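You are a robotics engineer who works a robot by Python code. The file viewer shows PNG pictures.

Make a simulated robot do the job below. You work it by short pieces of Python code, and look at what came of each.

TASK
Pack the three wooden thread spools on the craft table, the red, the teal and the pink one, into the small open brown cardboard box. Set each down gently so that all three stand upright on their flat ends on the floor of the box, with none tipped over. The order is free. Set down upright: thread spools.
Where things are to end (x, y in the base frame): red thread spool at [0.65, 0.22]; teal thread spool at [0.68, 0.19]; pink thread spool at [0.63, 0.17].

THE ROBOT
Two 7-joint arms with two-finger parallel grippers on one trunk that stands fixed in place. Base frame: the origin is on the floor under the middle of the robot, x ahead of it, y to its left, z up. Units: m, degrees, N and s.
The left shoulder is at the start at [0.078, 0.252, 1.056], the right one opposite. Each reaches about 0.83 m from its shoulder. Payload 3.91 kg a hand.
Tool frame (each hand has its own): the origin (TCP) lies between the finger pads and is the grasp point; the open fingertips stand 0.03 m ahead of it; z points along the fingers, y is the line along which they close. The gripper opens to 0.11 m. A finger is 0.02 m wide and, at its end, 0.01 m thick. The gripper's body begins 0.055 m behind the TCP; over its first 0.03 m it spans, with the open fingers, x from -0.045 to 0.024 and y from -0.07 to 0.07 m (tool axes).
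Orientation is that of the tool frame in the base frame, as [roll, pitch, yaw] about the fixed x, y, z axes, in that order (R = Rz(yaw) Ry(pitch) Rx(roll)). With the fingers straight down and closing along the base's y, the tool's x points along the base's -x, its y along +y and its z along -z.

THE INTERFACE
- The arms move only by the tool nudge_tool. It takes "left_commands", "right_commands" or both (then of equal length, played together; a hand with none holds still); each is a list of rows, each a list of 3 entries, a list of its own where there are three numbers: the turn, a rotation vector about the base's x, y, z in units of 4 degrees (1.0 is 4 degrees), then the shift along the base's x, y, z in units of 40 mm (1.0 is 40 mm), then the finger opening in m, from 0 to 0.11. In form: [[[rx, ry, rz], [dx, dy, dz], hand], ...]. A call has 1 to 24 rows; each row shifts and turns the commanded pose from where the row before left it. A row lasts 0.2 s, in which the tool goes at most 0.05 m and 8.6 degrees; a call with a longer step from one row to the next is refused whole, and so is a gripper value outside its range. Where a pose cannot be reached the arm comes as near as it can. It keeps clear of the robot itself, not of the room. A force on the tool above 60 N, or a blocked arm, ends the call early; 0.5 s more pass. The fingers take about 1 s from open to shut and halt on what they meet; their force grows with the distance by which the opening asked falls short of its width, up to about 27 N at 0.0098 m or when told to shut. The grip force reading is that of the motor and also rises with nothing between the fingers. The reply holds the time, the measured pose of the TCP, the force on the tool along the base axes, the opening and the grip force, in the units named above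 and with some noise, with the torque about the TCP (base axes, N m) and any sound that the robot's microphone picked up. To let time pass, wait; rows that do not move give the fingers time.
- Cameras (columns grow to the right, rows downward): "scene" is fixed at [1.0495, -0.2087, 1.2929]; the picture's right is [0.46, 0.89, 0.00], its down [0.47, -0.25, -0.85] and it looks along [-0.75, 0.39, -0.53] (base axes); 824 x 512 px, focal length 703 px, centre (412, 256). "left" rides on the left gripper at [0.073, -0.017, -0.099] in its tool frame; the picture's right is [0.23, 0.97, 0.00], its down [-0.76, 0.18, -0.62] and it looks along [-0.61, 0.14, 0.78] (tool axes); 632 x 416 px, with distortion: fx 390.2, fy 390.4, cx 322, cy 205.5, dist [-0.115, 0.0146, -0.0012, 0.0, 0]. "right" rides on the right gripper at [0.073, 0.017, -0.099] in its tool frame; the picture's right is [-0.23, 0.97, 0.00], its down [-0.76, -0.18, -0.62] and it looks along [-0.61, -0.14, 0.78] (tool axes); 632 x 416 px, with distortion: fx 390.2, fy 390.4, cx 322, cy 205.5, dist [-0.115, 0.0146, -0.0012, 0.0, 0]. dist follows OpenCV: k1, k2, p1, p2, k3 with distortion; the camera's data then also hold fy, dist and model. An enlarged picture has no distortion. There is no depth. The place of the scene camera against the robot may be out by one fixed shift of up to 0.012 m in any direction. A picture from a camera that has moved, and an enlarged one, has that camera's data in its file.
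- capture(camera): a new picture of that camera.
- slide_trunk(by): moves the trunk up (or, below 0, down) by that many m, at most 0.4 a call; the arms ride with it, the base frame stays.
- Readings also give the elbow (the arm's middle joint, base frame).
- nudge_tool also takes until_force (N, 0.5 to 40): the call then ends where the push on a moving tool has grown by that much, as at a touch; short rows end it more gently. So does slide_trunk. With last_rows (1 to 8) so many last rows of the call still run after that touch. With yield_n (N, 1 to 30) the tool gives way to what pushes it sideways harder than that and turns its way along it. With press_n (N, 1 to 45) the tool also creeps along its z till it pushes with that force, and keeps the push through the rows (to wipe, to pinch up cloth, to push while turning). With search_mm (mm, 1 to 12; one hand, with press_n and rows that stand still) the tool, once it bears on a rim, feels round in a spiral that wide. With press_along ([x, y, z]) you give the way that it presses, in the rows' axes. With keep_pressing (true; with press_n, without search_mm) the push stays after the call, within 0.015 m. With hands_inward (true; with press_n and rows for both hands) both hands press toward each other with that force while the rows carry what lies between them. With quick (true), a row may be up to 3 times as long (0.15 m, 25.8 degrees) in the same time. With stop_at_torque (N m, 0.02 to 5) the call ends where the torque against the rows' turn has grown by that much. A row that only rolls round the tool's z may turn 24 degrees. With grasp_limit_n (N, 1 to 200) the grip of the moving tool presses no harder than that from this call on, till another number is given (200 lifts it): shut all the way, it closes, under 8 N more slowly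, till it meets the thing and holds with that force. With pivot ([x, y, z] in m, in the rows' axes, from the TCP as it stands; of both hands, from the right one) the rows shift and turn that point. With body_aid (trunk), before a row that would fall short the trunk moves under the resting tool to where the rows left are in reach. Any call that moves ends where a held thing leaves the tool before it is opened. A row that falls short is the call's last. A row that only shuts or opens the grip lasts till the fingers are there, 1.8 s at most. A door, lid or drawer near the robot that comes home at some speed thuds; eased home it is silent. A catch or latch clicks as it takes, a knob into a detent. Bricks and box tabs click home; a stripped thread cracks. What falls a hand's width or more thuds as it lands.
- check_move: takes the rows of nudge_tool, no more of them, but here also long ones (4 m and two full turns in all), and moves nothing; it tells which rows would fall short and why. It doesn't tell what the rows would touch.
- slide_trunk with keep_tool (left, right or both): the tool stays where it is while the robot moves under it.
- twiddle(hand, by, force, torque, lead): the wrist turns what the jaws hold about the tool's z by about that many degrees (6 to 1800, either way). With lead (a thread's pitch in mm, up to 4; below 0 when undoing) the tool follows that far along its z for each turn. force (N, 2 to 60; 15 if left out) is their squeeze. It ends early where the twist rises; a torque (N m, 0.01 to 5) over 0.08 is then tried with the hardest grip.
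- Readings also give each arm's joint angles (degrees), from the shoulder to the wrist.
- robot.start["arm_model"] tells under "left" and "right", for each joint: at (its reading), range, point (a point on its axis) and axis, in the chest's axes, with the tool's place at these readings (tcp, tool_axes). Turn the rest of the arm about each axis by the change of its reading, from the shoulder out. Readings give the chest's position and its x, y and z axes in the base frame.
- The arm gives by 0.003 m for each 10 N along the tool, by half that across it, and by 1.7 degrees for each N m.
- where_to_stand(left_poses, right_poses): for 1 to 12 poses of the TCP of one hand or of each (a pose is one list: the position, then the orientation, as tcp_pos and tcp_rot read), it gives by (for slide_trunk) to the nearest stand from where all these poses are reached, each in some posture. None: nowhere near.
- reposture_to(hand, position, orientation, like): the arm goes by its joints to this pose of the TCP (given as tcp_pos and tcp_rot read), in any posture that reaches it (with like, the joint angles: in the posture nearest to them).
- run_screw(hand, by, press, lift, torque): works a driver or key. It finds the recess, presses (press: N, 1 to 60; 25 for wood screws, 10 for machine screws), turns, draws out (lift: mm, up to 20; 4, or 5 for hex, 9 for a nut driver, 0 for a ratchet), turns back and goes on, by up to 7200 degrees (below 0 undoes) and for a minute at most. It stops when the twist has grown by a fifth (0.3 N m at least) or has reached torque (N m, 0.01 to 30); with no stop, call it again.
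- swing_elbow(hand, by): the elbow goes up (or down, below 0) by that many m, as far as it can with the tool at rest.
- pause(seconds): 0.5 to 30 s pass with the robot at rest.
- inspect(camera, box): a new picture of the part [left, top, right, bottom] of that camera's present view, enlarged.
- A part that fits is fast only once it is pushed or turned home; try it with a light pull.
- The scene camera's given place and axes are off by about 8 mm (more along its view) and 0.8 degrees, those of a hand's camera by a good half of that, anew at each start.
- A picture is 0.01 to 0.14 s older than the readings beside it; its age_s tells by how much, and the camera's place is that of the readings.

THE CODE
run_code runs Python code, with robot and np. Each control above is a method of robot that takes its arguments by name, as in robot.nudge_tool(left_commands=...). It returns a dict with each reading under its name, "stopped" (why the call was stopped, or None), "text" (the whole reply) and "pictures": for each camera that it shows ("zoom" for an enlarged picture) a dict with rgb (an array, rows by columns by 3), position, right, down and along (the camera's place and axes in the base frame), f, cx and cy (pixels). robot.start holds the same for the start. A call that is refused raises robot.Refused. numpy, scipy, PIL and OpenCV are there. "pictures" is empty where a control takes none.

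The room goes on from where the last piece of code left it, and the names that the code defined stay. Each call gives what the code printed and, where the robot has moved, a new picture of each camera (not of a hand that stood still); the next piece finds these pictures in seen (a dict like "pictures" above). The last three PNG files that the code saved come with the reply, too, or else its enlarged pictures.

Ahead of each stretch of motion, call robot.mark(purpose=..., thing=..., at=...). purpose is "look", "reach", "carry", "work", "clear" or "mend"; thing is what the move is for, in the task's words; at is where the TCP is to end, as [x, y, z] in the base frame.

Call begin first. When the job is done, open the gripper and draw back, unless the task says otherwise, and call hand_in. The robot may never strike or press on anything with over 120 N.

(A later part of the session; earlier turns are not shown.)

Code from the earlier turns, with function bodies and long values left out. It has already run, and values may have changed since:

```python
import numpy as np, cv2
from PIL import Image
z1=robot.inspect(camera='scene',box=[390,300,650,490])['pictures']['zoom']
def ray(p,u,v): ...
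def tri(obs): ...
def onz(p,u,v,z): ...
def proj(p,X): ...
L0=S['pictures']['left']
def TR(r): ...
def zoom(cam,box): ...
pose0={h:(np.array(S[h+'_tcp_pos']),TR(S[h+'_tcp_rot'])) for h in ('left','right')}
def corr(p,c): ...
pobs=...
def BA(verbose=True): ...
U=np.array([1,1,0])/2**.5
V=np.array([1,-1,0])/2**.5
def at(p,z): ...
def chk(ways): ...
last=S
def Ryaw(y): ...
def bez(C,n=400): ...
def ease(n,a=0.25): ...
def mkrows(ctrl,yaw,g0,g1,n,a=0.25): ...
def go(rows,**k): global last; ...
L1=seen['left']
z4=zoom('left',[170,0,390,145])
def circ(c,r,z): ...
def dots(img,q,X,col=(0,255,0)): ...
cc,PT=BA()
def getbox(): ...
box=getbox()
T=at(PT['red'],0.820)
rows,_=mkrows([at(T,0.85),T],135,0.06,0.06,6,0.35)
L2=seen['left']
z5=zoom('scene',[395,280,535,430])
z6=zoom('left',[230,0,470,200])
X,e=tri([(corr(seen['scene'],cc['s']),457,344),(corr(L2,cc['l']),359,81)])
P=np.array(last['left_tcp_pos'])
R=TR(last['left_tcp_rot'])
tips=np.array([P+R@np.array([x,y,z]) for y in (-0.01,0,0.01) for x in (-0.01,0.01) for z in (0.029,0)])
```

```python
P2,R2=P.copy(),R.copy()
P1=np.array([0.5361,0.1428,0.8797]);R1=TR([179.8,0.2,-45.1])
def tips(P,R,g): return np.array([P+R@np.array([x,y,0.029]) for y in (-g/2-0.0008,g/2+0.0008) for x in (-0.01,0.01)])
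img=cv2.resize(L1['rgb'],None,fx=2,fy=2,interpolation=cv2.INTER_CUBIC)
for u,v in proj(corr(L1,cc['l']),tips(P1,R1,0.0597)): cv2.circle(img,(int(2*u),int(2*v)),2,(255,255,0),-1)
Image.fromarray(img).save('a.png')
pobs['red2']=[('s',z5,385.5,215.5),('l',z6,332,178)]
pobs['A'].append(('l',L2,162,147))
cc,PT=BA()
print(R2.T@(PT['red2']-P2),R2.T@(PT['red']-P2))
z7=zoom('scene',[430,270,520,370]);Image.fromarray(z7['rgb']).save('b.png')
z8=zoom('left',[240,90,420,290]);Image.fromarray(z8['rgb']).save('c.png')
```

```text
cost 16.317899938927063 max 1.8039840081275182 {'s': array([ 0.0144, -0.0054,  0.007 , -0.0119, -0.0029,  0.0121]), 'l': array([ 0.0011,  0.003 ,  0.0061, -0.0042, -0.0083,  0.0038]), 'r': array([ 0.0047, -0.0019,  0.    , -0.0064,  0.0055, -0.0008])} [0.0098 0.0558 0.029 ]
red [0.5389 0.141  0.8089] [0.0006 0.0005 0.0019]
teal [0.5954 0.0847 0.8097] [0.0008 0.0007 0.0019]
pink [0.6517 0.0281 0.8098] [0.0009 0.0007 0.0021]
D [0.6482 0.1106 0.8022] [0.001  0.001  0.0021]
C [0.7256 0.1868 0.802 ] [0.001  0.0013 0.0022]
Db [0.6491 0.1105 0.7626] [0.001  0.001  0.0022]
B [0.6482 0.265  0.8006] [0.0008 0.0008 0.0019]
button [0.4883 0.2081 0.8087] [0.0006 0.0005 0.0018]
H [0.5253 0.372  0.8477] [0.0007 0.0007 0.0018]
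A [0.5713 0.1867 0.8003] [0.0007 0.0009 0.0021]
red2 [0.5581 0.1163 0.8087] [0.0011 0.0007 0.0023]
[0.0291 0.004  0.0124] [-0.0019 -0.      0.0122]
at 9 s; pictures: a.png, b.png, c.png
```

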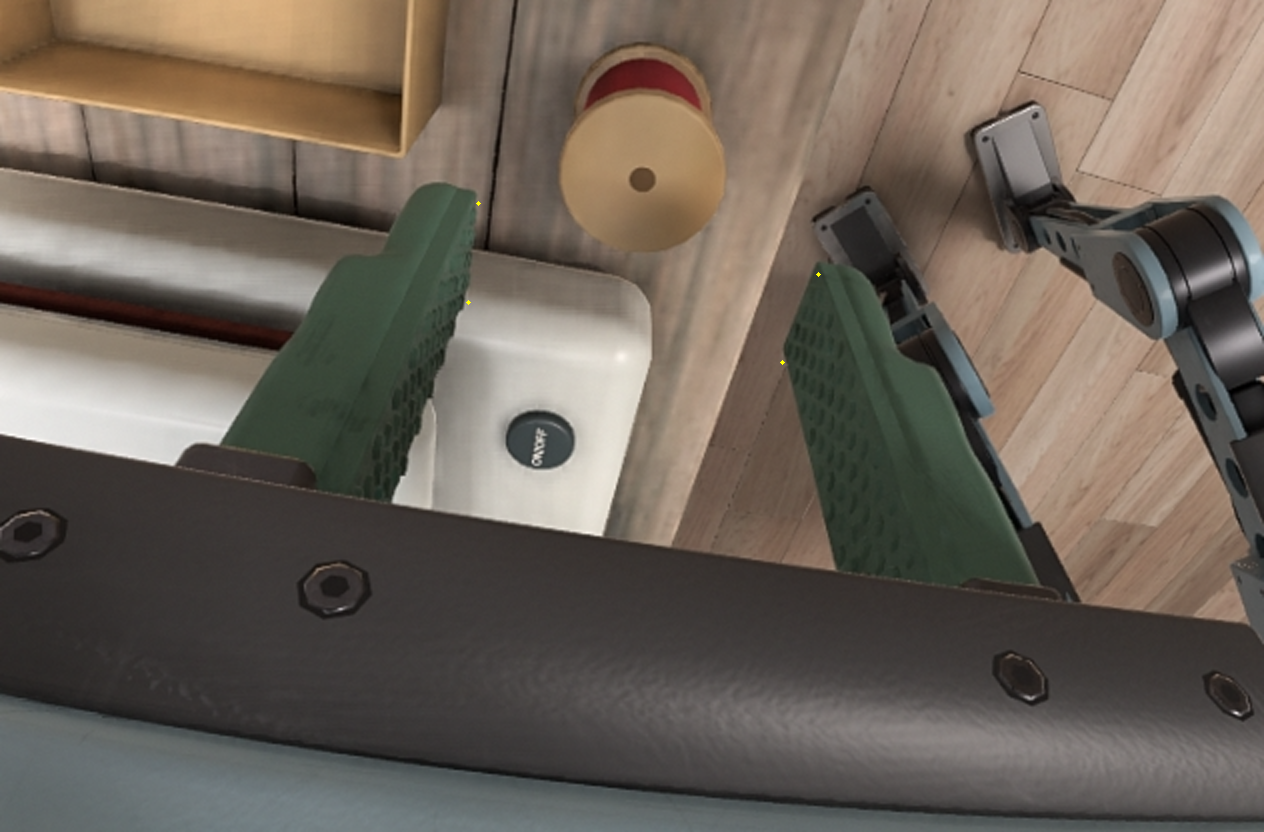

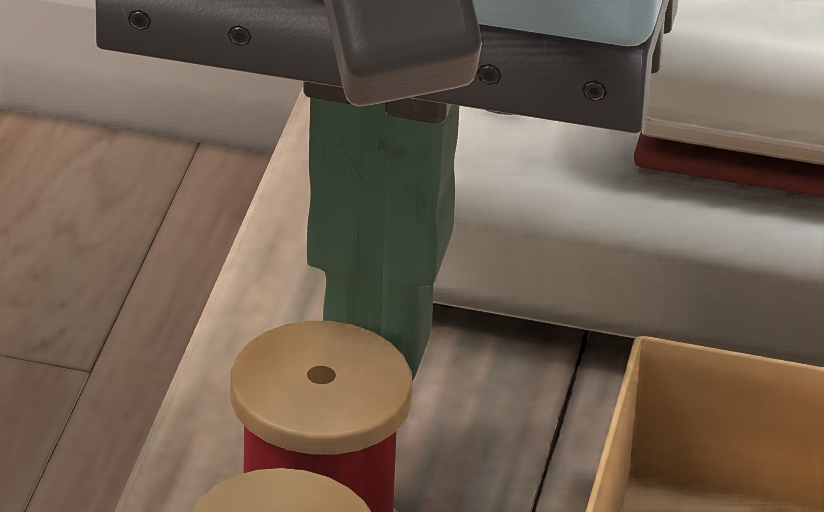

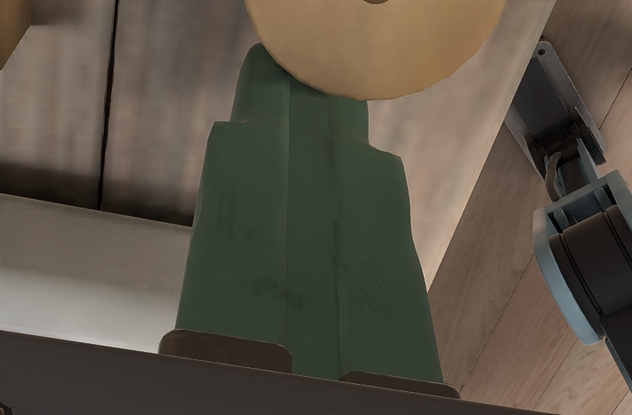

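```python
cmdP=np.array([0.5403,0.1398,0.8205]);cmdY=135.2
def mkrows(ctrl,yaw,g0,g1,n,a=0.25,P=None,Y=None):
    P=cmdP if P is None else P;Y=cmdY if Y is None else Y
    path=bez([P]+list(ctrl));s=np.r_[0,np.cumsum(np.linalg.norm(np.diff(path,axis=0),axis=1))];e=ease(n,a)
    pts=np.stack([np.interp(e*s[-1],s,path[:,i]) for i in range(3)],1)
    rows=[[[0,0,float((yaw-Y)*(e[i+1]-e[i])/4)],((pts[i+1]-pts[i])/0.04).tolist(),float(g0+(g1-g0)*min(1,(i+1)/max(1,n//2)))] for i in range(n)]
    return rows,pts
_go=go
def go(rows,**k):
    global cmdP,cmdY
    r=_go(rows,**k)
    if r['stopped'] is None:
        cmdP=cmdP+0.04*np.sum([x[1] for x in rows],0);cmdY+=4*sum(x[0][2] for x in rows)
    else:
        cmdP=np.array(r['left_tcp_pos']);cmdY=(r['left_tcp_rot'][2]+180)%360
    print('cmd',cmdP,cmdY);return r
T=at(PT['red2'],0.819)
robot.mark(purpose='mend',thing='red thread spool',at=T.tolist())
b=-0.003*V
rows=[[[0,0,0],(b/0.04).tolist(),0.0],[[0,0,0],[0,0,0],0.058]]+mkrows([T],135,0.058,0.058,5,0.35,P=cmdP+b)[0]
go(rows);
```

```text
{'stopped': None, 'time_s': 10.6, 'left_tcp_pos': [0.5571, 0.1158, 0.8206], 'left_tcp_rot': [179.9, -0.1, -45.2], 'left_wrist_force': [-0.3, -0.3, 0.2], 'left_finger_gap': 0.0582, 'left_finger_force': 0.1}
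cmd [0.5581 0.1163 0.819 ] 135.0
at 11 s; pictures: scene, left
```

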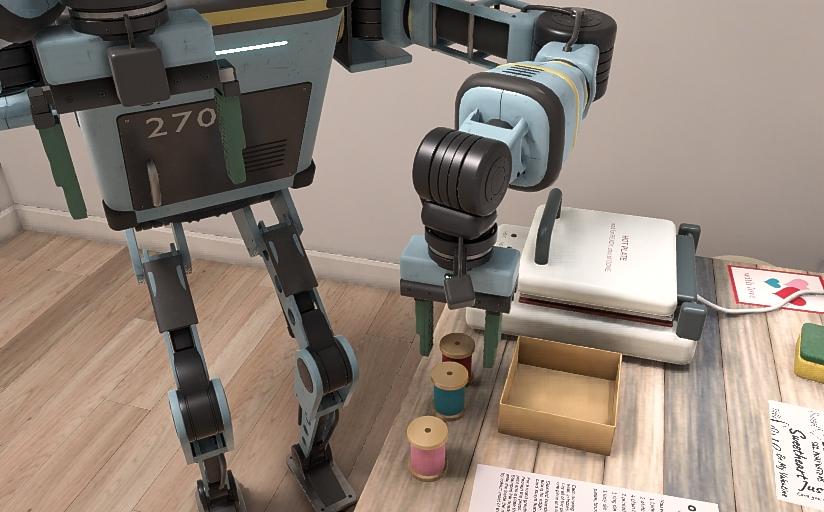

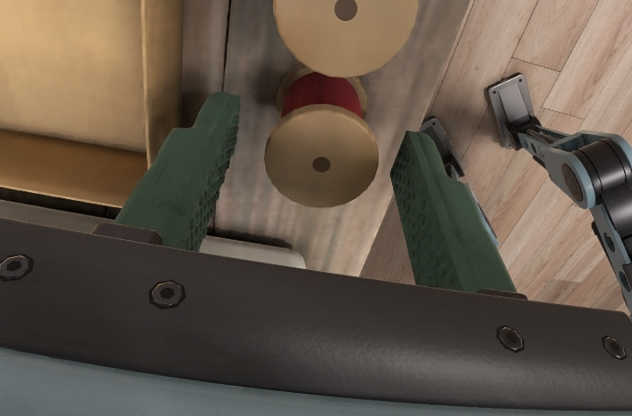

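```python
L3=seen['left'];r=robot.capture(camera='left');print(r['text'])
z9=zoom('left',[200,0,460,220]);z10=zoom('scene',[400,290,520,400])
P3=np.array(last['left_tcp_pos']);R3=TR(last['left_tcp_rot'])
for p,PP,RR in ((L0,*pose0['left']),(L1,P1,R1),(z4,P1,R1),(L2,P2,R2),(L3,P3,R3),(z9,P3,R3)): print(RR.T@(p['position']-PP))
pobs['red2'].append(('l',L3,321,164));pobs['teal'].append(('l',L3,346,8))
cc,PT=BA()
print(R3.T@(PT['red2']-P3))
for n,z,k in (('a',z10,'s'),('b',z9,'l')):
    img=z['rgb'].copy();q=corr(z,cc[k])
    dots(img,q,circ(PT['red2'],0.019,PT['red2'][2]));dots(img,q,tips(P3,R3,0.0582),(255,255,0));dots(img,q,tips(P3+[0,0,0.017],R3,0.0582),(255,0,255))
    Image.fromarray(img).save(n+'.png')
```

```text
taken
[ 0.0742 -0.0168 -0.0998]
[ 0.0756 -0.0168 -0.0984]
[ 0.0756 -0.0168 -0.0984]
[ 0.0732 -0.0179 -0.0996]
[ 0.074  -0.0167 -0.0981]
[ 0.074  -0.0167 -0.0981]
cost 17.275149732150627 max 1.7524374510110678 {'s': array([ 0.014 , -0.0051,  0.0073, -0.0116, -0.0025,  0.0124]), 'l': array([ 0.0009,  0.0031,  0.006 , -0.0041, -0.0078,  0.0048]), 'r': array([ 0.0047, -0.0018,  0.    , -0.0053,  0.0053, -0.0014])} [0.0098 0.0558 0.029 ]
red [0.5388 0.141  0.8088] [0.0006 0.0005 0.0019]
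teal [0.595  0.0846 0.8095] [0.0006 0.0006 0.0019]
pink [0.6514 0.0281 0.8095] [0.0008 0.0007 0.002 ]
D [0.6479 0.1107 0.8018] [0.0009 0.0009 0.0021]
C [0.7253 0.1869 0.8016] [0.0009 0.0012 0.0022]
Db [0.6487 0.1106 0.7622] [0.0009 0.0009 0.0022]
B [0.6481 0.2649 0.8005] [0.0008 0.0008 0.0019]
button [0.4882 0.2081 0.8086] [0.0006 0.0005 0.0018]
H [0.5253 0.372  0.8477] [0.0007 0.0007 0.0018]
A [0.5714 0.1866 0.8005] [0.0006 0.0009 0.0021]
red2 [0.558  0.1161 0.8086] [0.001  0.0007 0.0023]
[ 0.0004 -0.0008  0.012 ]
at 11 s; pictures: a.png, b.png
```

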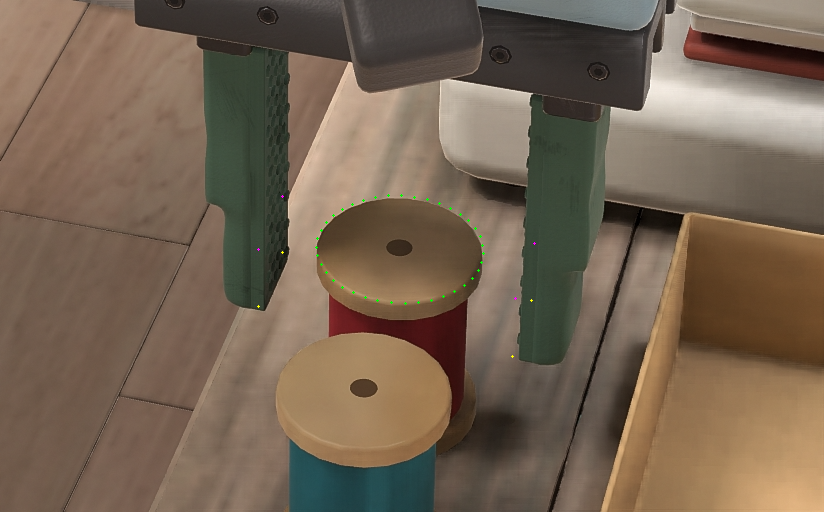

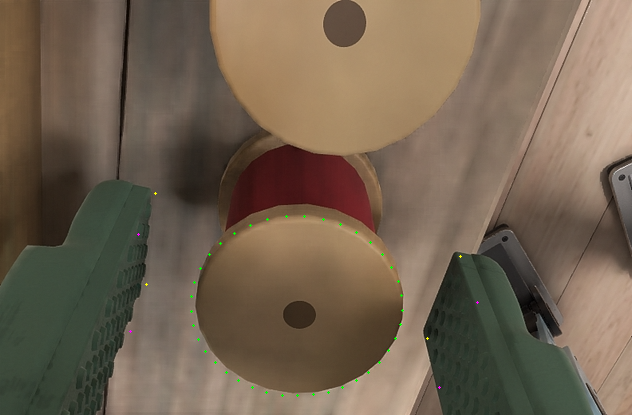

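```python
robot.mark(purpose='mend',thing='red thread spool',at=cmdP.tolist())
go([[[0,0,0],[0,0,0],0.031]]);
```

```text
{'stopped': None, 'time_s': 12.0, 'left_tcp_pos': [0.5571, 0.1159, 0.8207], 'left_tcp_rot': [179.9, -0.1, -45.2], 'left_wrist_force': [-0.3, -0.1, 0.3], 'left_finger_gap': 0.0366, 'left_finger_force': 13.4}
cmd [0.5581 0.1163 0.819 ] 135.0
at 12 s; pictures: scene, left
```

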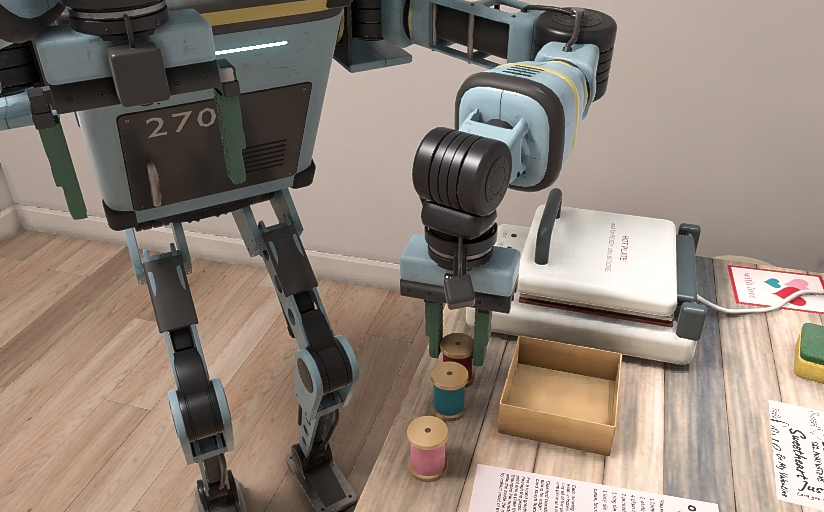

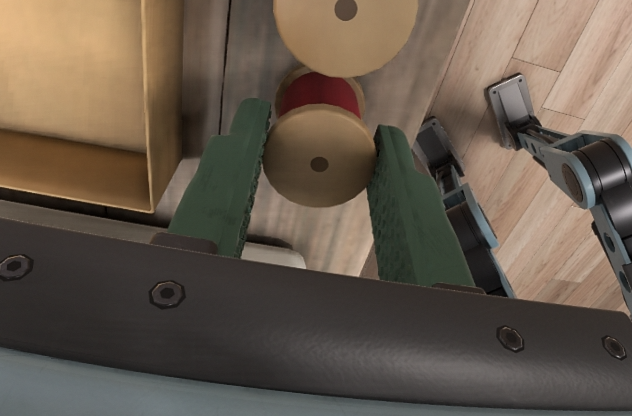

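```python
BC=np.array([0.6482,0.1873,0])
place=dict(red=BC+0.017*U-0.0235*V,teal=BC+0.017*U+0.0225*V,pink=BC-0.025*U)
def arc(P,T,h): return [at(P,h),at(P,h),at(T,h),at(T,h),T]
def uvz(pts): return np.stack([(pts-BC)@U,(pts-BC)@V,pts[:,2]],1)
T=at(place['red'],0.842)
rows,pts=mkrows(arc(cmdP,T,0.895),135,0.031,0.031,13,0.25)
print(uvz(pts))
robot.mark(purpose='carry',thing='red thread spool',at=at(T,0.822).tolist())
go(rows);
```

```text
[[-0.1139 -0.0135  0.819 ]
 [-0.1139 -0.0135  0.8224]
 [-0.1139 -0.0135  0.8325]
 [-0.1129 -0.0135  0.8494]
 [-0.1063 -0.0141  0.8701]
 [-0.0894 -0.0153  0.8836]
 [-0.0683 -0.017   0.8892]
 [-0.0465 -0.0186  0.891 ]
 [-0.0246 -0.0203  0.8901]
 [-0.0032 -0.022   0.8855]
 [ 0.0133 -0.0232  0.8719]
 [ 0.0168 -0.0235  0.8555]
 [ 0.017  -0.0235  0.8454]
 [ 0.017  -0.0235  0.842 ]]
{'stopped': None, 'time_s': 15.0, 'left_tcp_pos': [0.6438, 0.2167, 0.8432], 'left_tcp_rot': [179.9, -0.1, -45.2], 'left_wrist_force': [-0.3, -0.7, -0.3], 'left_finger_gap': 0.0365, 'left_finger_force': 16.6}
cmd [0.6436 0.2159 0.842 ] 135.0
at 15 s; pictures: scene, left
```

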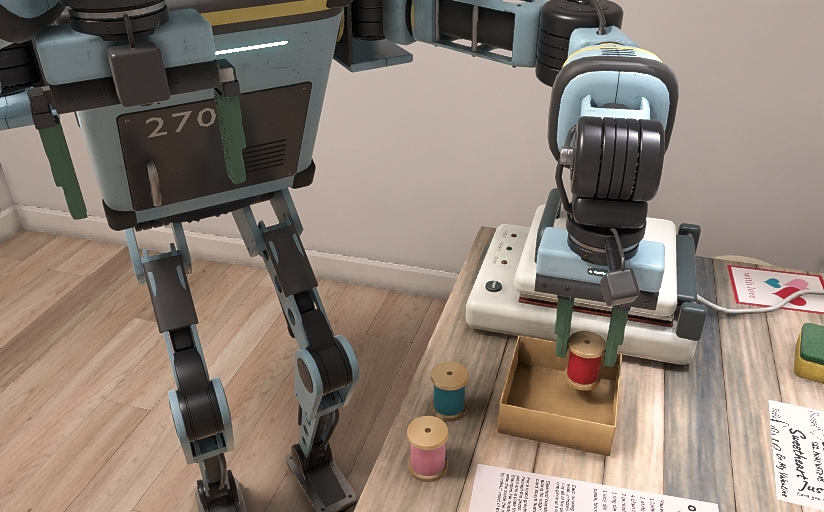

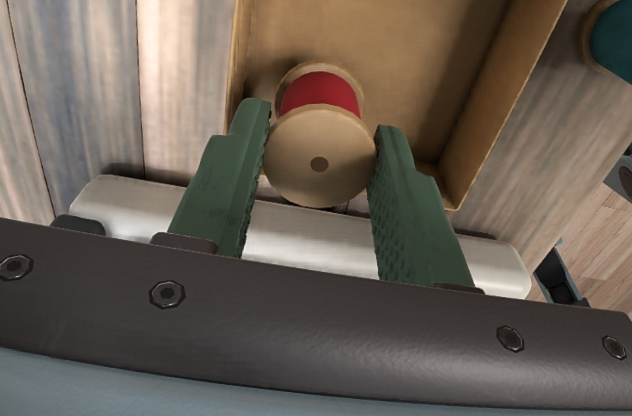

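```python
L4=seen['left'];z11=zoom('left',[180,0,360,150]);q=corr(z11,cc['l'])
P4=np.array(last['left_tcp_pos']);R4=TR(last['left_tcp_rot'])
img=z11['rgb'].copy()
dots(img,q,np.linspace(box['B'],box['C'],30));dots(img,q,[P4+R4@np.array([0.01,-0.0183-t,0.029]) for t in (0,0.005,0.01,0.015)],(255,255,0))
Image.fromarray(img).save('a.png')
q4=corr(L4,cc['l']);print(uvz(np.array([onz(q4,237,0,0.8008),onz(q4,226,120,0.8008),onz(q4,455,210,0.8008),P4])))
```

```text
[[ 0.0542  0.0127  0.8008]
 [ 0.0541 -0.032   0.8008]
 [-0.0526 -0.0547  0.8008]
 [ 0.0177 -0.0239  0.8432]]
at 15 s; pictures: a.png
```

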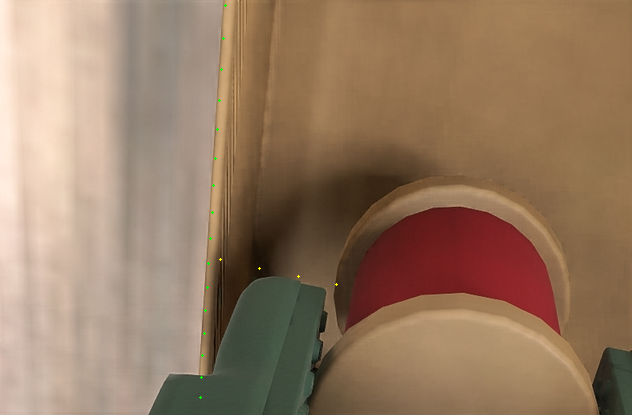

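```python
def lower(xy,z0,g):
    # eases down to just under the expected floor contact height z0
    zs=[z0+0.014,z0+0.009,z0+0.005,z0+0.003,z0+0.0015,z0+0.0005,z0-0.0005,z0-0.0015,z0-0.0025,z0-0.0035]
    P=cmdP.copy();rows=[]
    for z in zs:
        T=at(xy,z);rows.append([[0,0,0],((T-P)/0.04).tolist(),g]);P=T
    return go(rows,until_force=2.0)
place['red']=place['red']-0.001*U
robot.mark(purpose='carry',thing='red thread spool',at=at(place['red'],0.821).tolist())
r=lower(place['red'],0.821,0.031);print(r['text'][:400])
```

```text
{'stopped': "stopped in row 6 (left hand): the force on the tool changed by as much as was asked; the commanded pose now lies on the row's line, as far along as the tool got", 'time_s': 16.9, 'left_tcp_pos': [0.6426, 0.2152, 0.8248], 'left_tcp_rot': [179.9, -0.1, -45.2], 'left_wrist_force': [0.0, 0.1, -0.8], 'left_finger_gap': 0.0365, 'left_finger_force': 15.9}
cmd [0.6426 0.2152 0.8248] 134.8
time_s: 16.9
left_tcp_pos: [0.6426, 0.2152, 0.8248]
left_tcp_rot: [179.9, -0.1, -45.2]
left_wrist_force: [0.0, 0.1, -0.8]
left_moment: [-0.03, 0.01, -0.05]
left_finger_gap: 0.0365
left_finger_force: 15.9
left_joint angles: [119.1, 28.5, -91.2, 66.9, -91.8, 86.1, -6.7]
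left_elbow: [0.3853, 0.3842, 1.034]
right_tcp_pos: [0.5208, -0.1389, 1.0638]
right_tcp_rot: [179.9, -0.1, 180.0]
right_wrist_force:
at 17 s; pictures: scene, left
```

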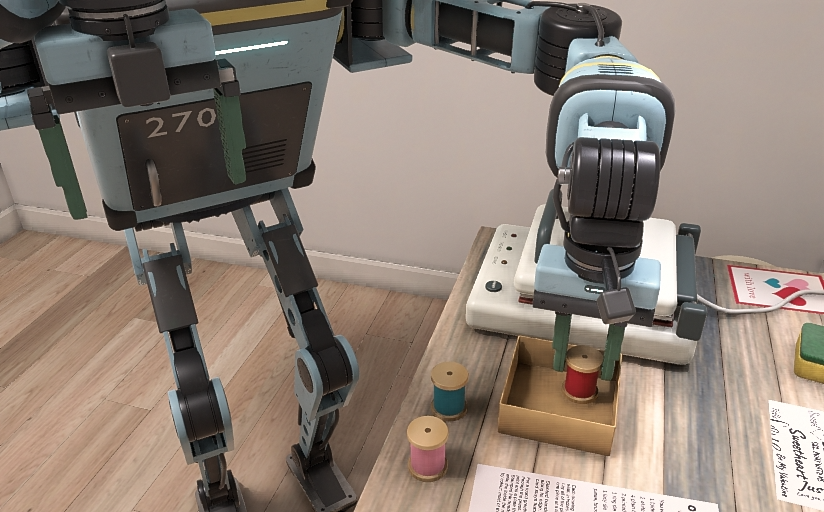

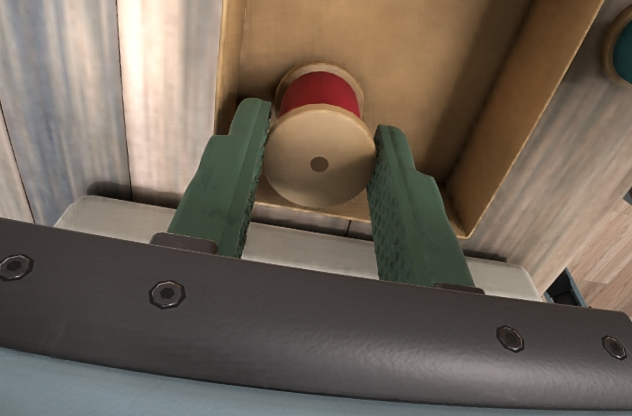

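```python
cmdP=at(place['red'],0.8238);cmdY=135
robot.mark(purpose='clear',thing='red thread spool',at=at(cmdP,0.855).tolist())
go([[[0,0,0],[0,0,-0.0007/0.04],0.031],[[0,0,0],[0,0,0],0.044]])
T=at(PT['teal'],0.819)
rows,pts=mkrows([at(cmdP,0.88),at(cmdP,0.88),at(cmdP,0.88),at(T,0.88),at(T,0.88),at(T,0.88),T],135,0.044,0.044,14,0.25)
up=False
for r_,p in zip(rows,pts[:-1]):
    up=up or p[2]>0.86
    if up:r_[2]=0.058
print(np.c_[uvz(pts[1:]),[r_[2] for r_ in rows]])
robot.mark(purpose='reach',thing='teal thread spool',at=T.tolist())
go(rows);
```

```text
{'stopped': None, 'time_s': 17.5, 'left_tcp_pos': [0.6418, 0.2162, 0.823], 'left_tcp_rot': [179.9, -0.1, -45.2], 'left_wrist_force': [0.0, -0.3, 0.7], 'left_finger_gap': 0.0436, 'left_finger_force': 0.1}
cmd [0.6429 0.2152 0.8231] 135
[[ 0.016  -0.0235  0.8262  0.044 ]
 [ 0.016  -0.0235  0.8355  0.044 ]
 [ 0.0157 -0.0234  0.851   0.044 ]
 [ 0.0093 -0.0204  0.8708  0.044 ]
 [-0.0093 -0.0118  0.8772  0.058 ]
 [-0.029  -0.0027  0.8788  0.058 ]
 [-0.0487  0.0065  0.8791  0.058 ]
 [-0.0684  0.0156  0.8785  0.058 ]
 [-0.0881  0.0247  0.8765  0.058 ]
 [-0.1057  0.0329  0.8678  0.058 ]
 [-0.1101  0.0349  0.8469  0.058 ]
 [-0.1102  0.035   0.8314  0.058 ]
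 [-0.1102  0.035   0.8221  0.058 ]
 [-0.1102  0.035   0.819   0.058 ]]
{'stopped': None, 'time_s': 20.8, 'left_tcp_pos': [0.5938, 0.0837, 0.8196], 'left_tcp_rot': [-180.0, -0.1, -45.2], 'left_wrist_force': [0.9, 0.0, -0.9], 'left_finger_gap': 0.0579, 'left_finger_force': 0.1}
cmd [0.595  0.0846 0.819 ] 135.0
at 21 s; pictures: scene, left
```

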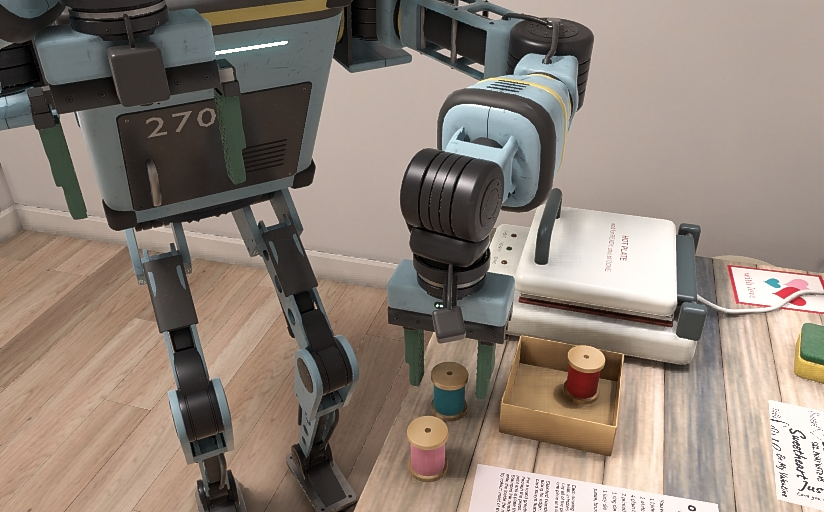

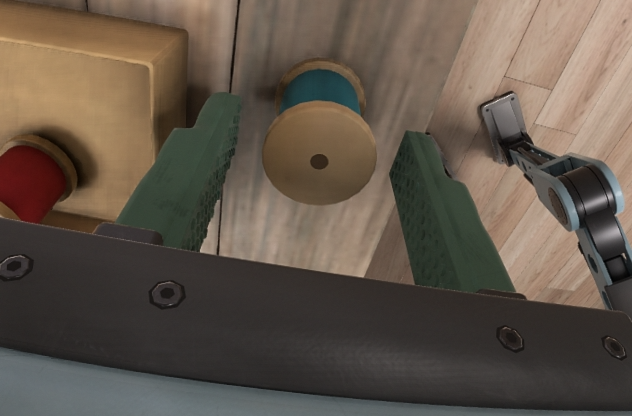

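```python
robot.mark(purpose='reach',thing='teal thread spool',at=cmdP.tolist())
go([[[0,0,0],[0,0,0],0.031]])
z12=zoom('scene',[390,300,650,490]);img=z12['rgb'].copy();q=corr(z12,cc['s'])
for uv in ((409,97),(686,145),(670,342),(358,278)): cv2.circle(img,uv,1,(0,255,0),-1)
dots(img,q,[at(place['red'],0.811)])
Image.fromarray(img).save('a.png')
```

```text
{'stopped': None, 'time_s': 22.0, 'left_tcp_pos': [0.5942, 0.0834, 0.8194], 'left_tcp_rot': [-180.0, -0.1, -45.2], 'left_wrist_force': [-0.8, -0.8, 0.7], 'left_finger_gap': 0.0369, 'left_finger_force': 13.0}
cmd [0.595  0.0846 0.819 ] 135.0
at 22 s; pictures: scene, left, a.png
```

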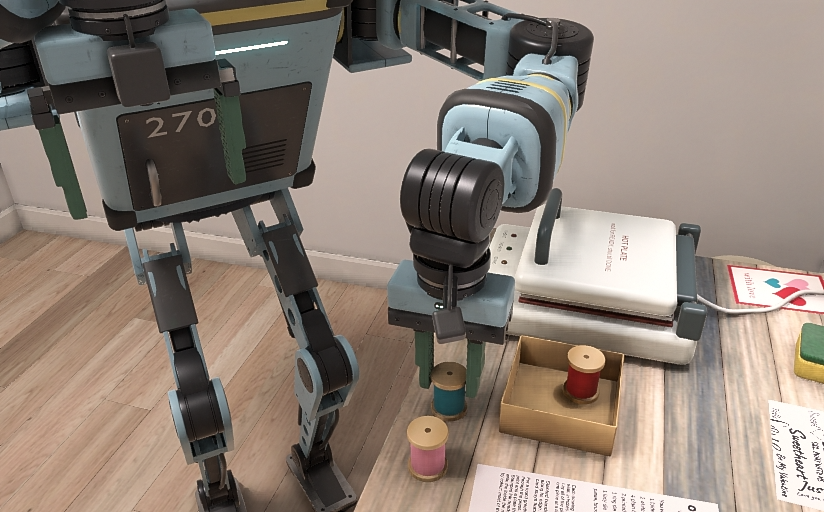

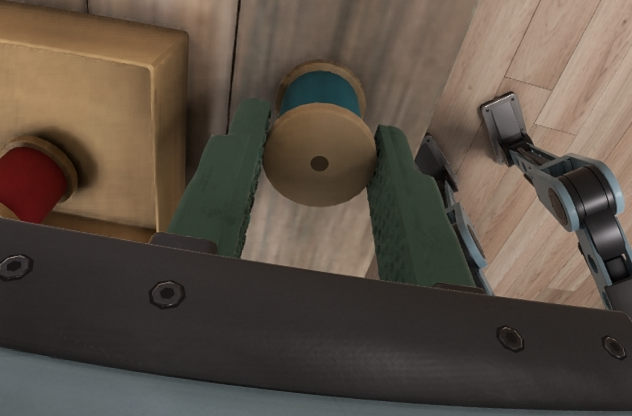

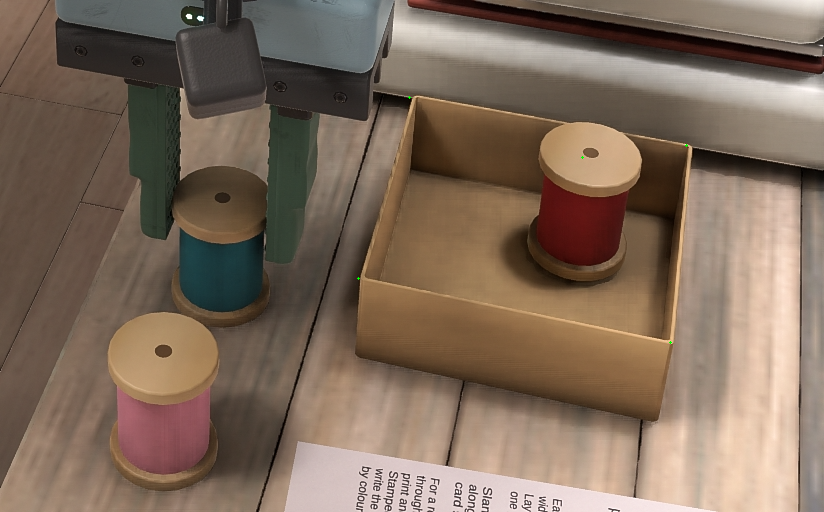

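```python
redF=onz(q,591,153,0.8115);print(redF,uvz(np.array([redF]+[onz(q,u,v,0.8008) for u,v in ((414,97),(691,146),(673,342),(362,278))])))
place['teal']=BC+0.0155*U+0.0225*V
T=at(place['teal'],0.842)
rows,pts=mkrows(arc(cmdP,T,0.895),135,0.031,0.031,13,0.25)
robot.mark(purpose='carry',thing='teal thread spool',at=at(T,0.822).tolist())
go(rows);
L5=seen['left'];z13=zoom('left',[180,0,460,260]);Image.fromarray(z13['rgb']).save('a.png')
```

```text
[0.6431 0.2194 0.8115] [[ 0.0191 -0.0263  0.8115]
 [-0.0526 -0.0538  0.8008]
 [ 0.0562 -0.0542  0.8008]
 [ 0.0556  0.053   0.8008]
 [-0.0534  0.0529  0.8008]]
{'stopped': None, 'time_s': 24.9, 'left_tcp_pos': [0.674, 0.1835, 0.8421], 'left_tcp_rot': [-180.0, -0.1, -45.2], 'left_wrist_force': [-0.4, 0.5, 0.2], 'left_finger_gap': 0.0368, 'left_finger_force': 15.3}
cmd [0.6751 0.1824 0.842 ] 135.0
at 25 s; pictures: scene, left, a.png
```

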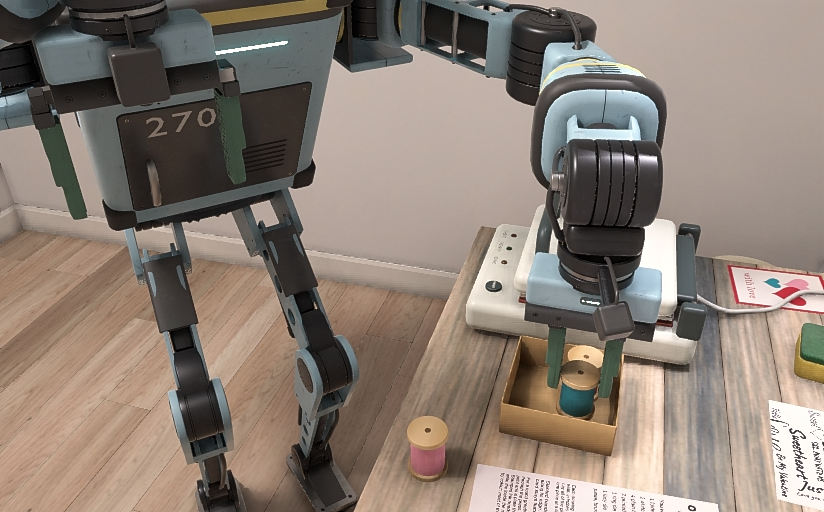

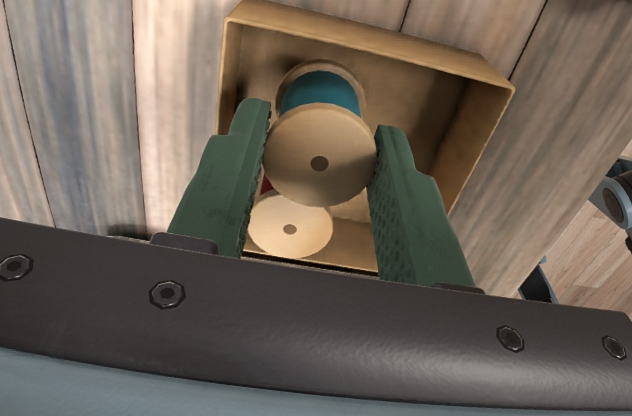

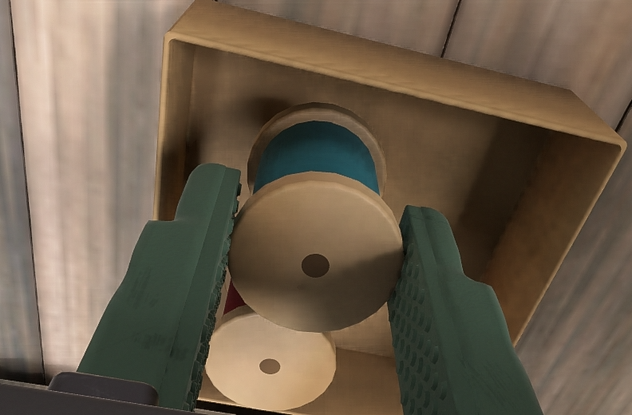

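```python
robot.mark(purpose='carry',thing='teal thread spool',at=at(place['teal'],0.822).tolist())
r=lower(place['teal'],0.8215,0.031)
```

```text
{'stopped': "stopped in row 6 (left hand): the force on the tool changed by as much as was asked; the commanded pose now lies on the row's line, as far along as the tool got", 'time_s': 26.8, 'left_tcp_pos': [0.6744, 0.1815, 0.8243], 'left_tcp_rot': [-180.0, -0.1, -45.2], 'left_wrist_force': [0.1, -0.2, 0.4], 'left_finger_gap': 0.0368, 'left_finger_force': 15.9}
cmd [0.6744 0.1815 0.8243] 134.8
at 27 s; pictures: scene, left
```

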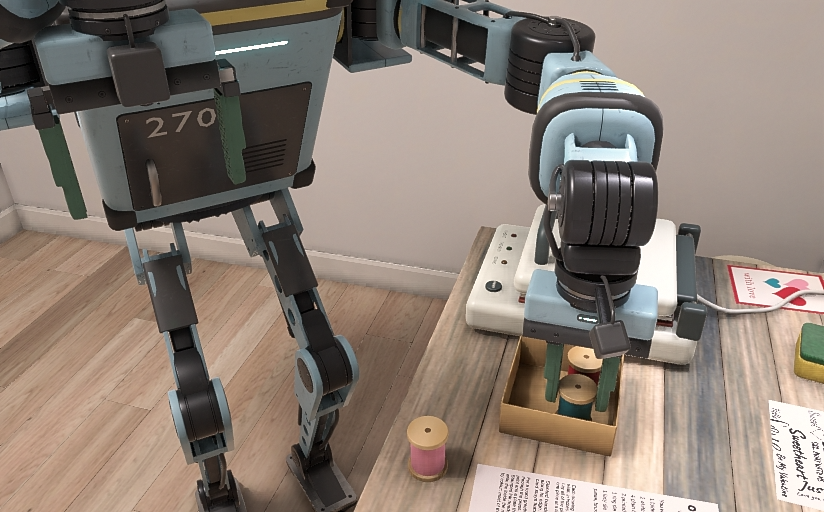

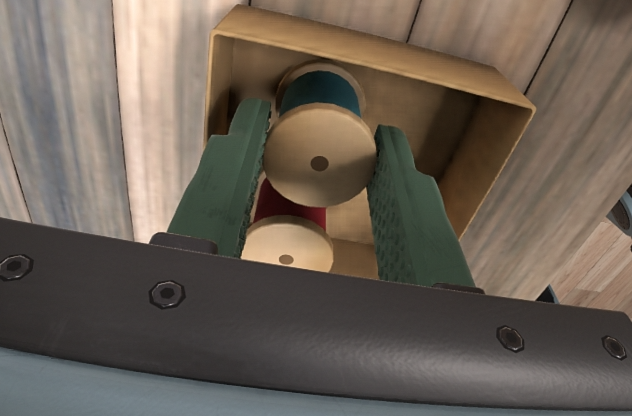

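```python
cmdP=at(place['teal'],0.8240);cmdY=135
robot.mark(purpose='clear',thing='teal thread spool',at=at(cmdP,0.855).tolist())
go([[[0,0,0],[0,0,-0.0013/0.04],0.031],[[0,0,0],[0,0,0],0.044]])
T=at(PT['pink'],0.819)
rows,pts=mkrows([at(cmdP,0.88),at(cmdP,0.88),at(cmdP,0.88),at(T,0.88),at(T,0.88),at(T,0.88),T],135,0.044,0.044,15,0.25)
def turn_high(rows,pts,dy,zmin):
    idx=[i for i in range(len(rows)) if min(pts[i][2],pts[i+1][2])>zmin]
    w=np.diff(ease(len(idx),0.25))
    for i,x in zip(idx,w): rows[i][0]=[0,0,float(dy*x/4)]
turn_high(rows,pts,-45,0.848)
up=False
for r_,p in zip(rows,pts[:-1]):
    up=up or p[2]>0.86
    if up:r_[2]=0.058
print(np.c_[uvz(pts[1:]),[r_[2] for r_ in rows],[4*r_[0][2] for r_ in rows]])
c=robot.check_move(left_commands=rows);print(c['text'])
if 'short' not in c['text']:
    robot.mark(purpose='reach',thing='pink thread spool',at=T.tolist())
    go(rows)
```

```text
{'stopped': None, 'time_s': 27.6, 'left_tcp_pos': [0.675, 0.1835, 0.8219], 'left_tcp_rot': [-180.0, -0.1, -45.2], 'left_wrist_force': [0.2, -0.6, 0.5], 'left_finger_gap': 0.0437, 'left_finger_force': 0.2}
cmd [0.6751 0.1824 0.8227] 135
[[ 0.0155  0.0225  0.8256  0.044   0.    ]
 [ 0.0155  0.0225  0.8343  0.044   0.    ]
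 [ 0.0153  0.0226  0.8489  0.044   0.    ]
 [ 0.0112  0.0257  0.8682  0.044  -1.875 ]
 [-0.0048  0.0374  0.8763  0.058  -5.625 ]
 [-0.0223  0.0502  0.8784  0.058  -7.5   ]
 [-0.0399  0.0631  0.879   0.058  -7.5   ]
 [-0.0575  0.076   0.879   0.058  -7.5   ]
 [-0.0751  0.0889  0.8781  0.058  -7.5   ]
 [-0.0925  0.1017  0.8755  0.058  -5.625 ]
 [-0.1073  0.1126  0.865   0.058  -1.875 ]
 [-0.1102  0.1147  0.8452  0.058   0.    ]
 [-0.1103  0.1148  0.8306  0.058   0.    ]
 [-0.1103  0.1148  0.8219  0.058   0.    ]
 [-0.1103  0.1148  0.819   0.058   0.    ]]
every row is in reach
{'stopped': None, 'time_s': 30.9, 'left_tcp_pos': [0.6503, 0.03, 0.8199], 'left_tcp_rot': [-179.8, -0.1, -90.2], 'left_wrist_force': [0.3, 0.0, -0.9], 'left_finger_gap': 0.058, 'left_finger_force': 0.0}
cmd [0.6514 0.0281 0.819 ] 90.0
at 31 s; pictures: scene, left
```

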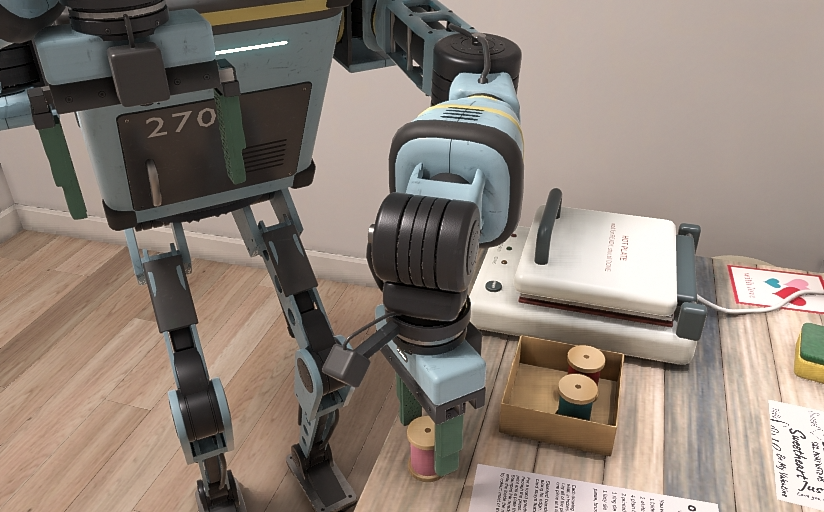

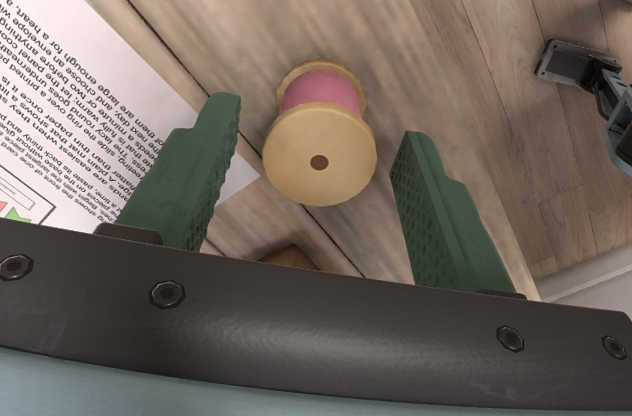

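```python
qs=corr(seen['scene'],cc['s']);print('teal',uvz(np.array([onz(qs,578,387,0.8115)])))
robot.mark(purpose='reach',thing='pink thread spool',at=cmdP.tolist())
r=go([[[0,0,0],[0,0,0],0.031]])
if 0.035<r['left_finger_gap']<0.039 and r['left_finger_force']>10:
    place['pink']=BC-0.025*U-0.001*V
    T=at(place['pink'],0.846)
    rows,pts=mkrows([at(cmdP,0.897),at(cmdP,0.897),at(T,0.897),at(T,0.897),at(T,0.897),T],cmdY,0.031,0.031,15,0.25)
    turn_high(rows,pts,45-cmdY,0.84)
    print(np.c_[uvz(pts[1:]),[4*r_[0][2] for r_ in rows]])
    c=robot.check_move(left_commands=rows);print(c['text'])
    if 'short' not in c['text']:
        robot.mark(purpose='carry',thing='pink thread spool',at=at(T,0.822).tolist())
        go(rows)
```

```text
teal [[0.0154 0.0211 0.8115]]
{'stopped': None, 'time_s': 32.4, 'left_tcp_pos': [0.6503, 0.0301, 0.8201], 'left_tcp_rot': [-179.7, -0.1, -90.2], 'left_wrist_force': [-0.2, 0.0, 0.2], 'left_finger_gap': 0.0369, 'left_finger_force': 13.0}
cmd [0.6514 0.0281 0.819 ] 90.0
[[-0.1103  0.1148  0.8218  0.    ]
 [-0.1103  0.1148  0.8301  0.    ]
 [-0.11    0.1143  0.8439  0.    ]
 [-0.1077  0.1112  0.8627 -0.8333]
 [-0.1002  0.1011  0.8788 -2.5   ]
 [-0.0891  0.086   0.8875 -4.1667]
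 [-0.0771  0.0697  0.8919 -5.    ]
 [-0.0649  0.0531  0.8942 -5.    ]
 [-0.0526  0.0365  0.895  -5.    ]
 [-0.0403  0.0198  0.8943 -5.    ]
 [-0.0287  0.004   0.8886 -5.    ]
 [-0.0251 -0.0008  0.8709 -5.    ]
 [-0.025  -0.001   0.8571 -4.1667]
 [-0.025  -0.001   0.8488 -2.5   ]
 [-0.025  -0.001   0.846  -0.8333]]
every row is in reach
{'stopped': None, 'time_s': 35.8, 'left_tcp_pos': [0.6297, 0.1701, 0.8456], 'left_tcp_rot': [-179.9, 0.1, -135.0], 'left_wrist_force': [-0.1, -0.2, -0.5], 'left_finger_gap': 0.0369, 'left_finger_force': 13.4}
cmd [0.6298 0.1703 0.846 ] 45.0
at 36 s; pictures: scene, left
```

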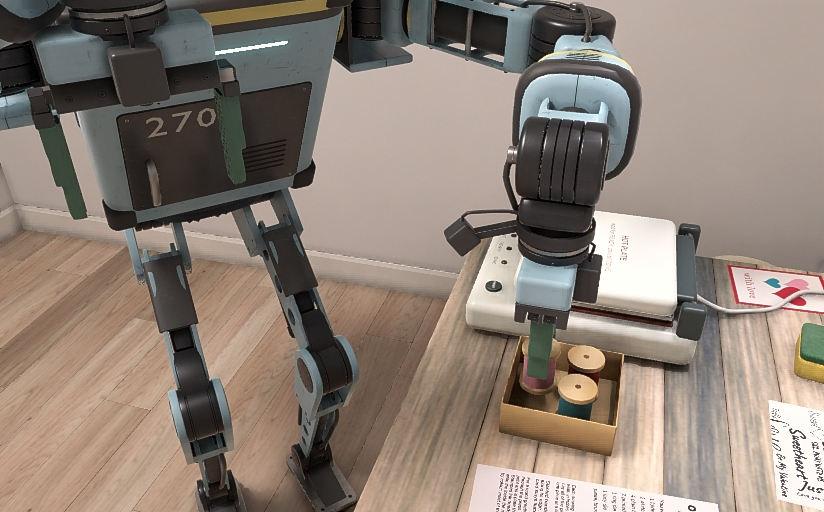

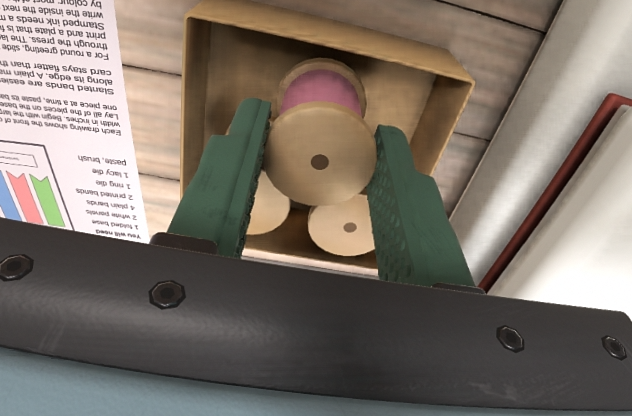

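```python
robot.mark(purpose='carry',thing='pink thread spool',at=at(place['pink'],0.823).tolist())
r=lower(place['pink'],0.8225,0.031)
```

```text
{'stopped': "stopped in row 8 (left hand): the force on the tool changed by as much as was asked; the commanded pose now lies on the row's line, as far along as the tool got", 'time_s': 38.1, 'left_tcp_pos': [0.6291, 0.1707, 0.8235], 'left_tcp_rot': [-179.9, 0.0, -135.0], 'left_wrist_force': [0.6, -0.9, -0.4], 'left_finger_gap': 0.0369, 'left_finger_force': 13.5}
cmd [0.6291 0.1707 0.8235] 45.0
at 38 s; pictures: scene, left
```

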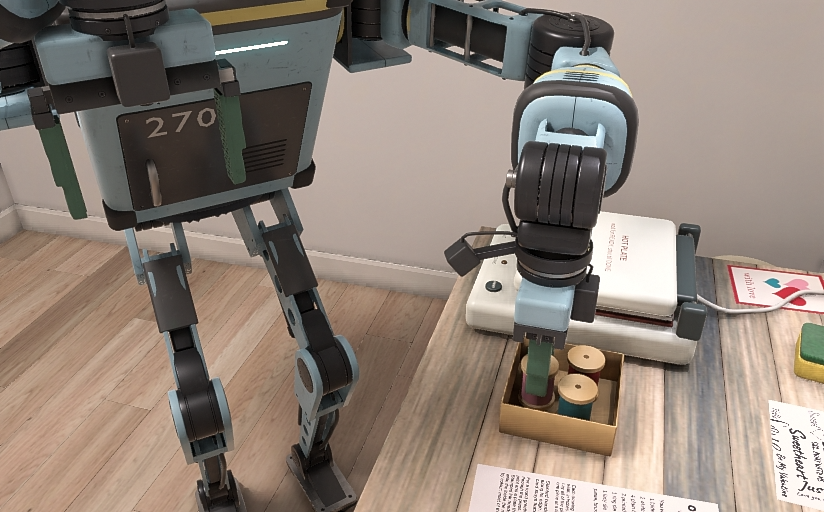

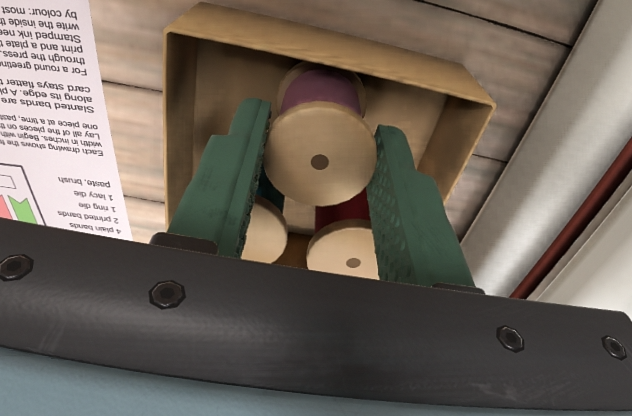

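```python
cmdP=at(place['pink'],0.8235);cmdY=45
T=at(cmdP-0.05*U,0.96)
rows,pts=mkrows([at(cmdP,0.9),at(cmdP,0.93),T],45,0.05,0.05,9,0.3)
for r_,p in zip(rows,pts[:-1]):
    if p[2]>0.865:r_[2]=0.11
rows=[[[0,0,0],[0,0,0],0.05]]+rows
c=robot.check_move(left_commands=rows);print(c['text'])
if 'short' not in c['text']:
    robot.mark(purpose='clear',thing='pink thread spool',at=T.tolist())
    go(rows)
    zf=zoom('scene',[470,310,660,470]);Image.fromarray(zf['rgb']).save('a.png')
```

```text
every row is in reach
{'stopped': None, 'time_s': 40.8, 'left_tcp_pos': [0.5941, 0.1352, 0.9606], 'left_tcp_rot': [-179.8, 0.2, -135.1], 'left_wrist_force': [-0.2, -0.5, -0.8], 'left_finger_gap': 0.1095, 'left_finger_force': 0.0}
cmd [0.5945 0.135  0.96  ] 45.0
at 41 s; pictures: scene, left, a.png
```

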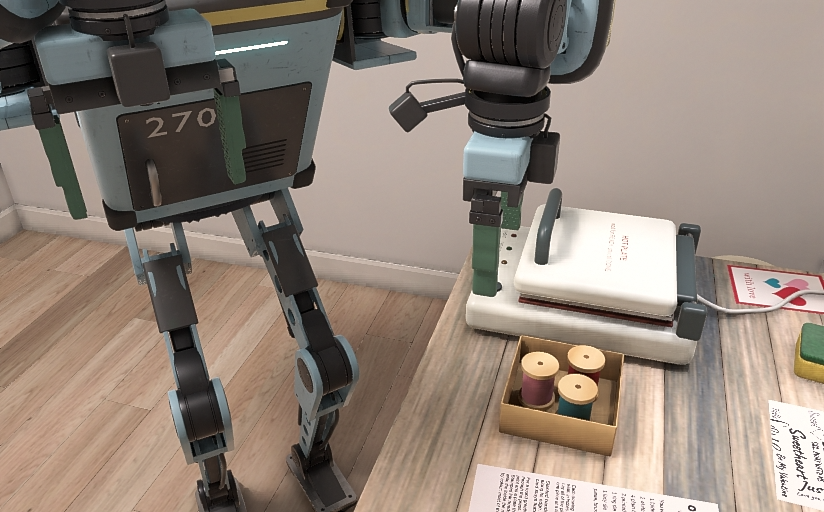

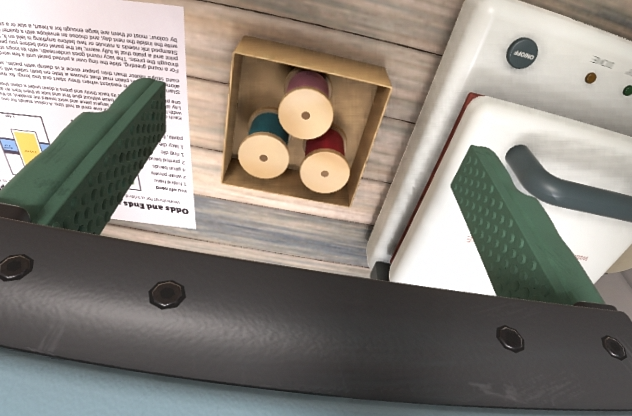

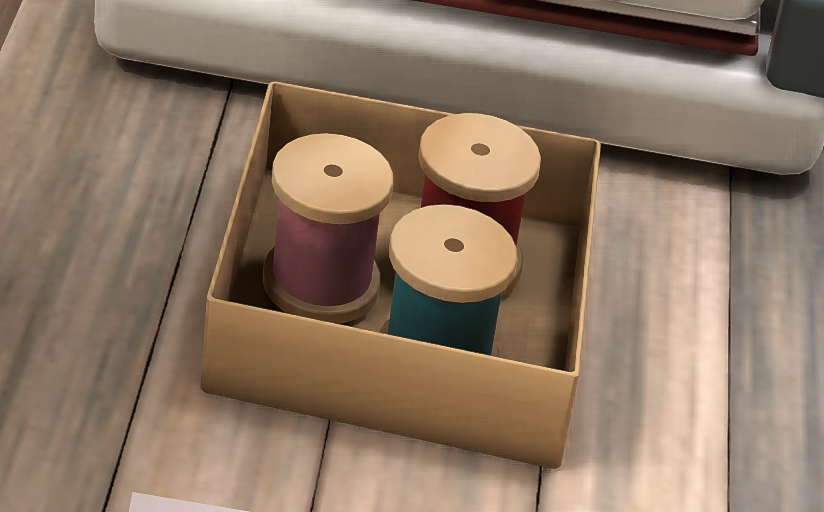

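```python
ql=corr(seen['left'],cc['l']);qs=corr(zf,cc['s'])
for n,a,b,t in (('red',(480,149),(324,173),(0.65,0.22)),('teal',(453,245),(264,157),(0.68,0.19)),('pink',(333,170),(306,115),(0.63,0.17))):
    X,e=tri([(qs,*a),(ql,*b)]);print(n,X,e[0],np.linalg.norm(X[:2]-t))
```

```text
red [0.645  0.2166 0.814 ] 0.0005667637193963886 0.0060122524025237765
teal [0.6749 0.1817 0.8133] 0.0004052941736642484 0.00977652803862047
pink [0.6302 0.1701 0.8137] 0.0003367291211799342 0.00023992099560617082
at 41 s; pictures: none, as the robot has not moved
```

Request:
hand_in()

```text
Handed in.
```

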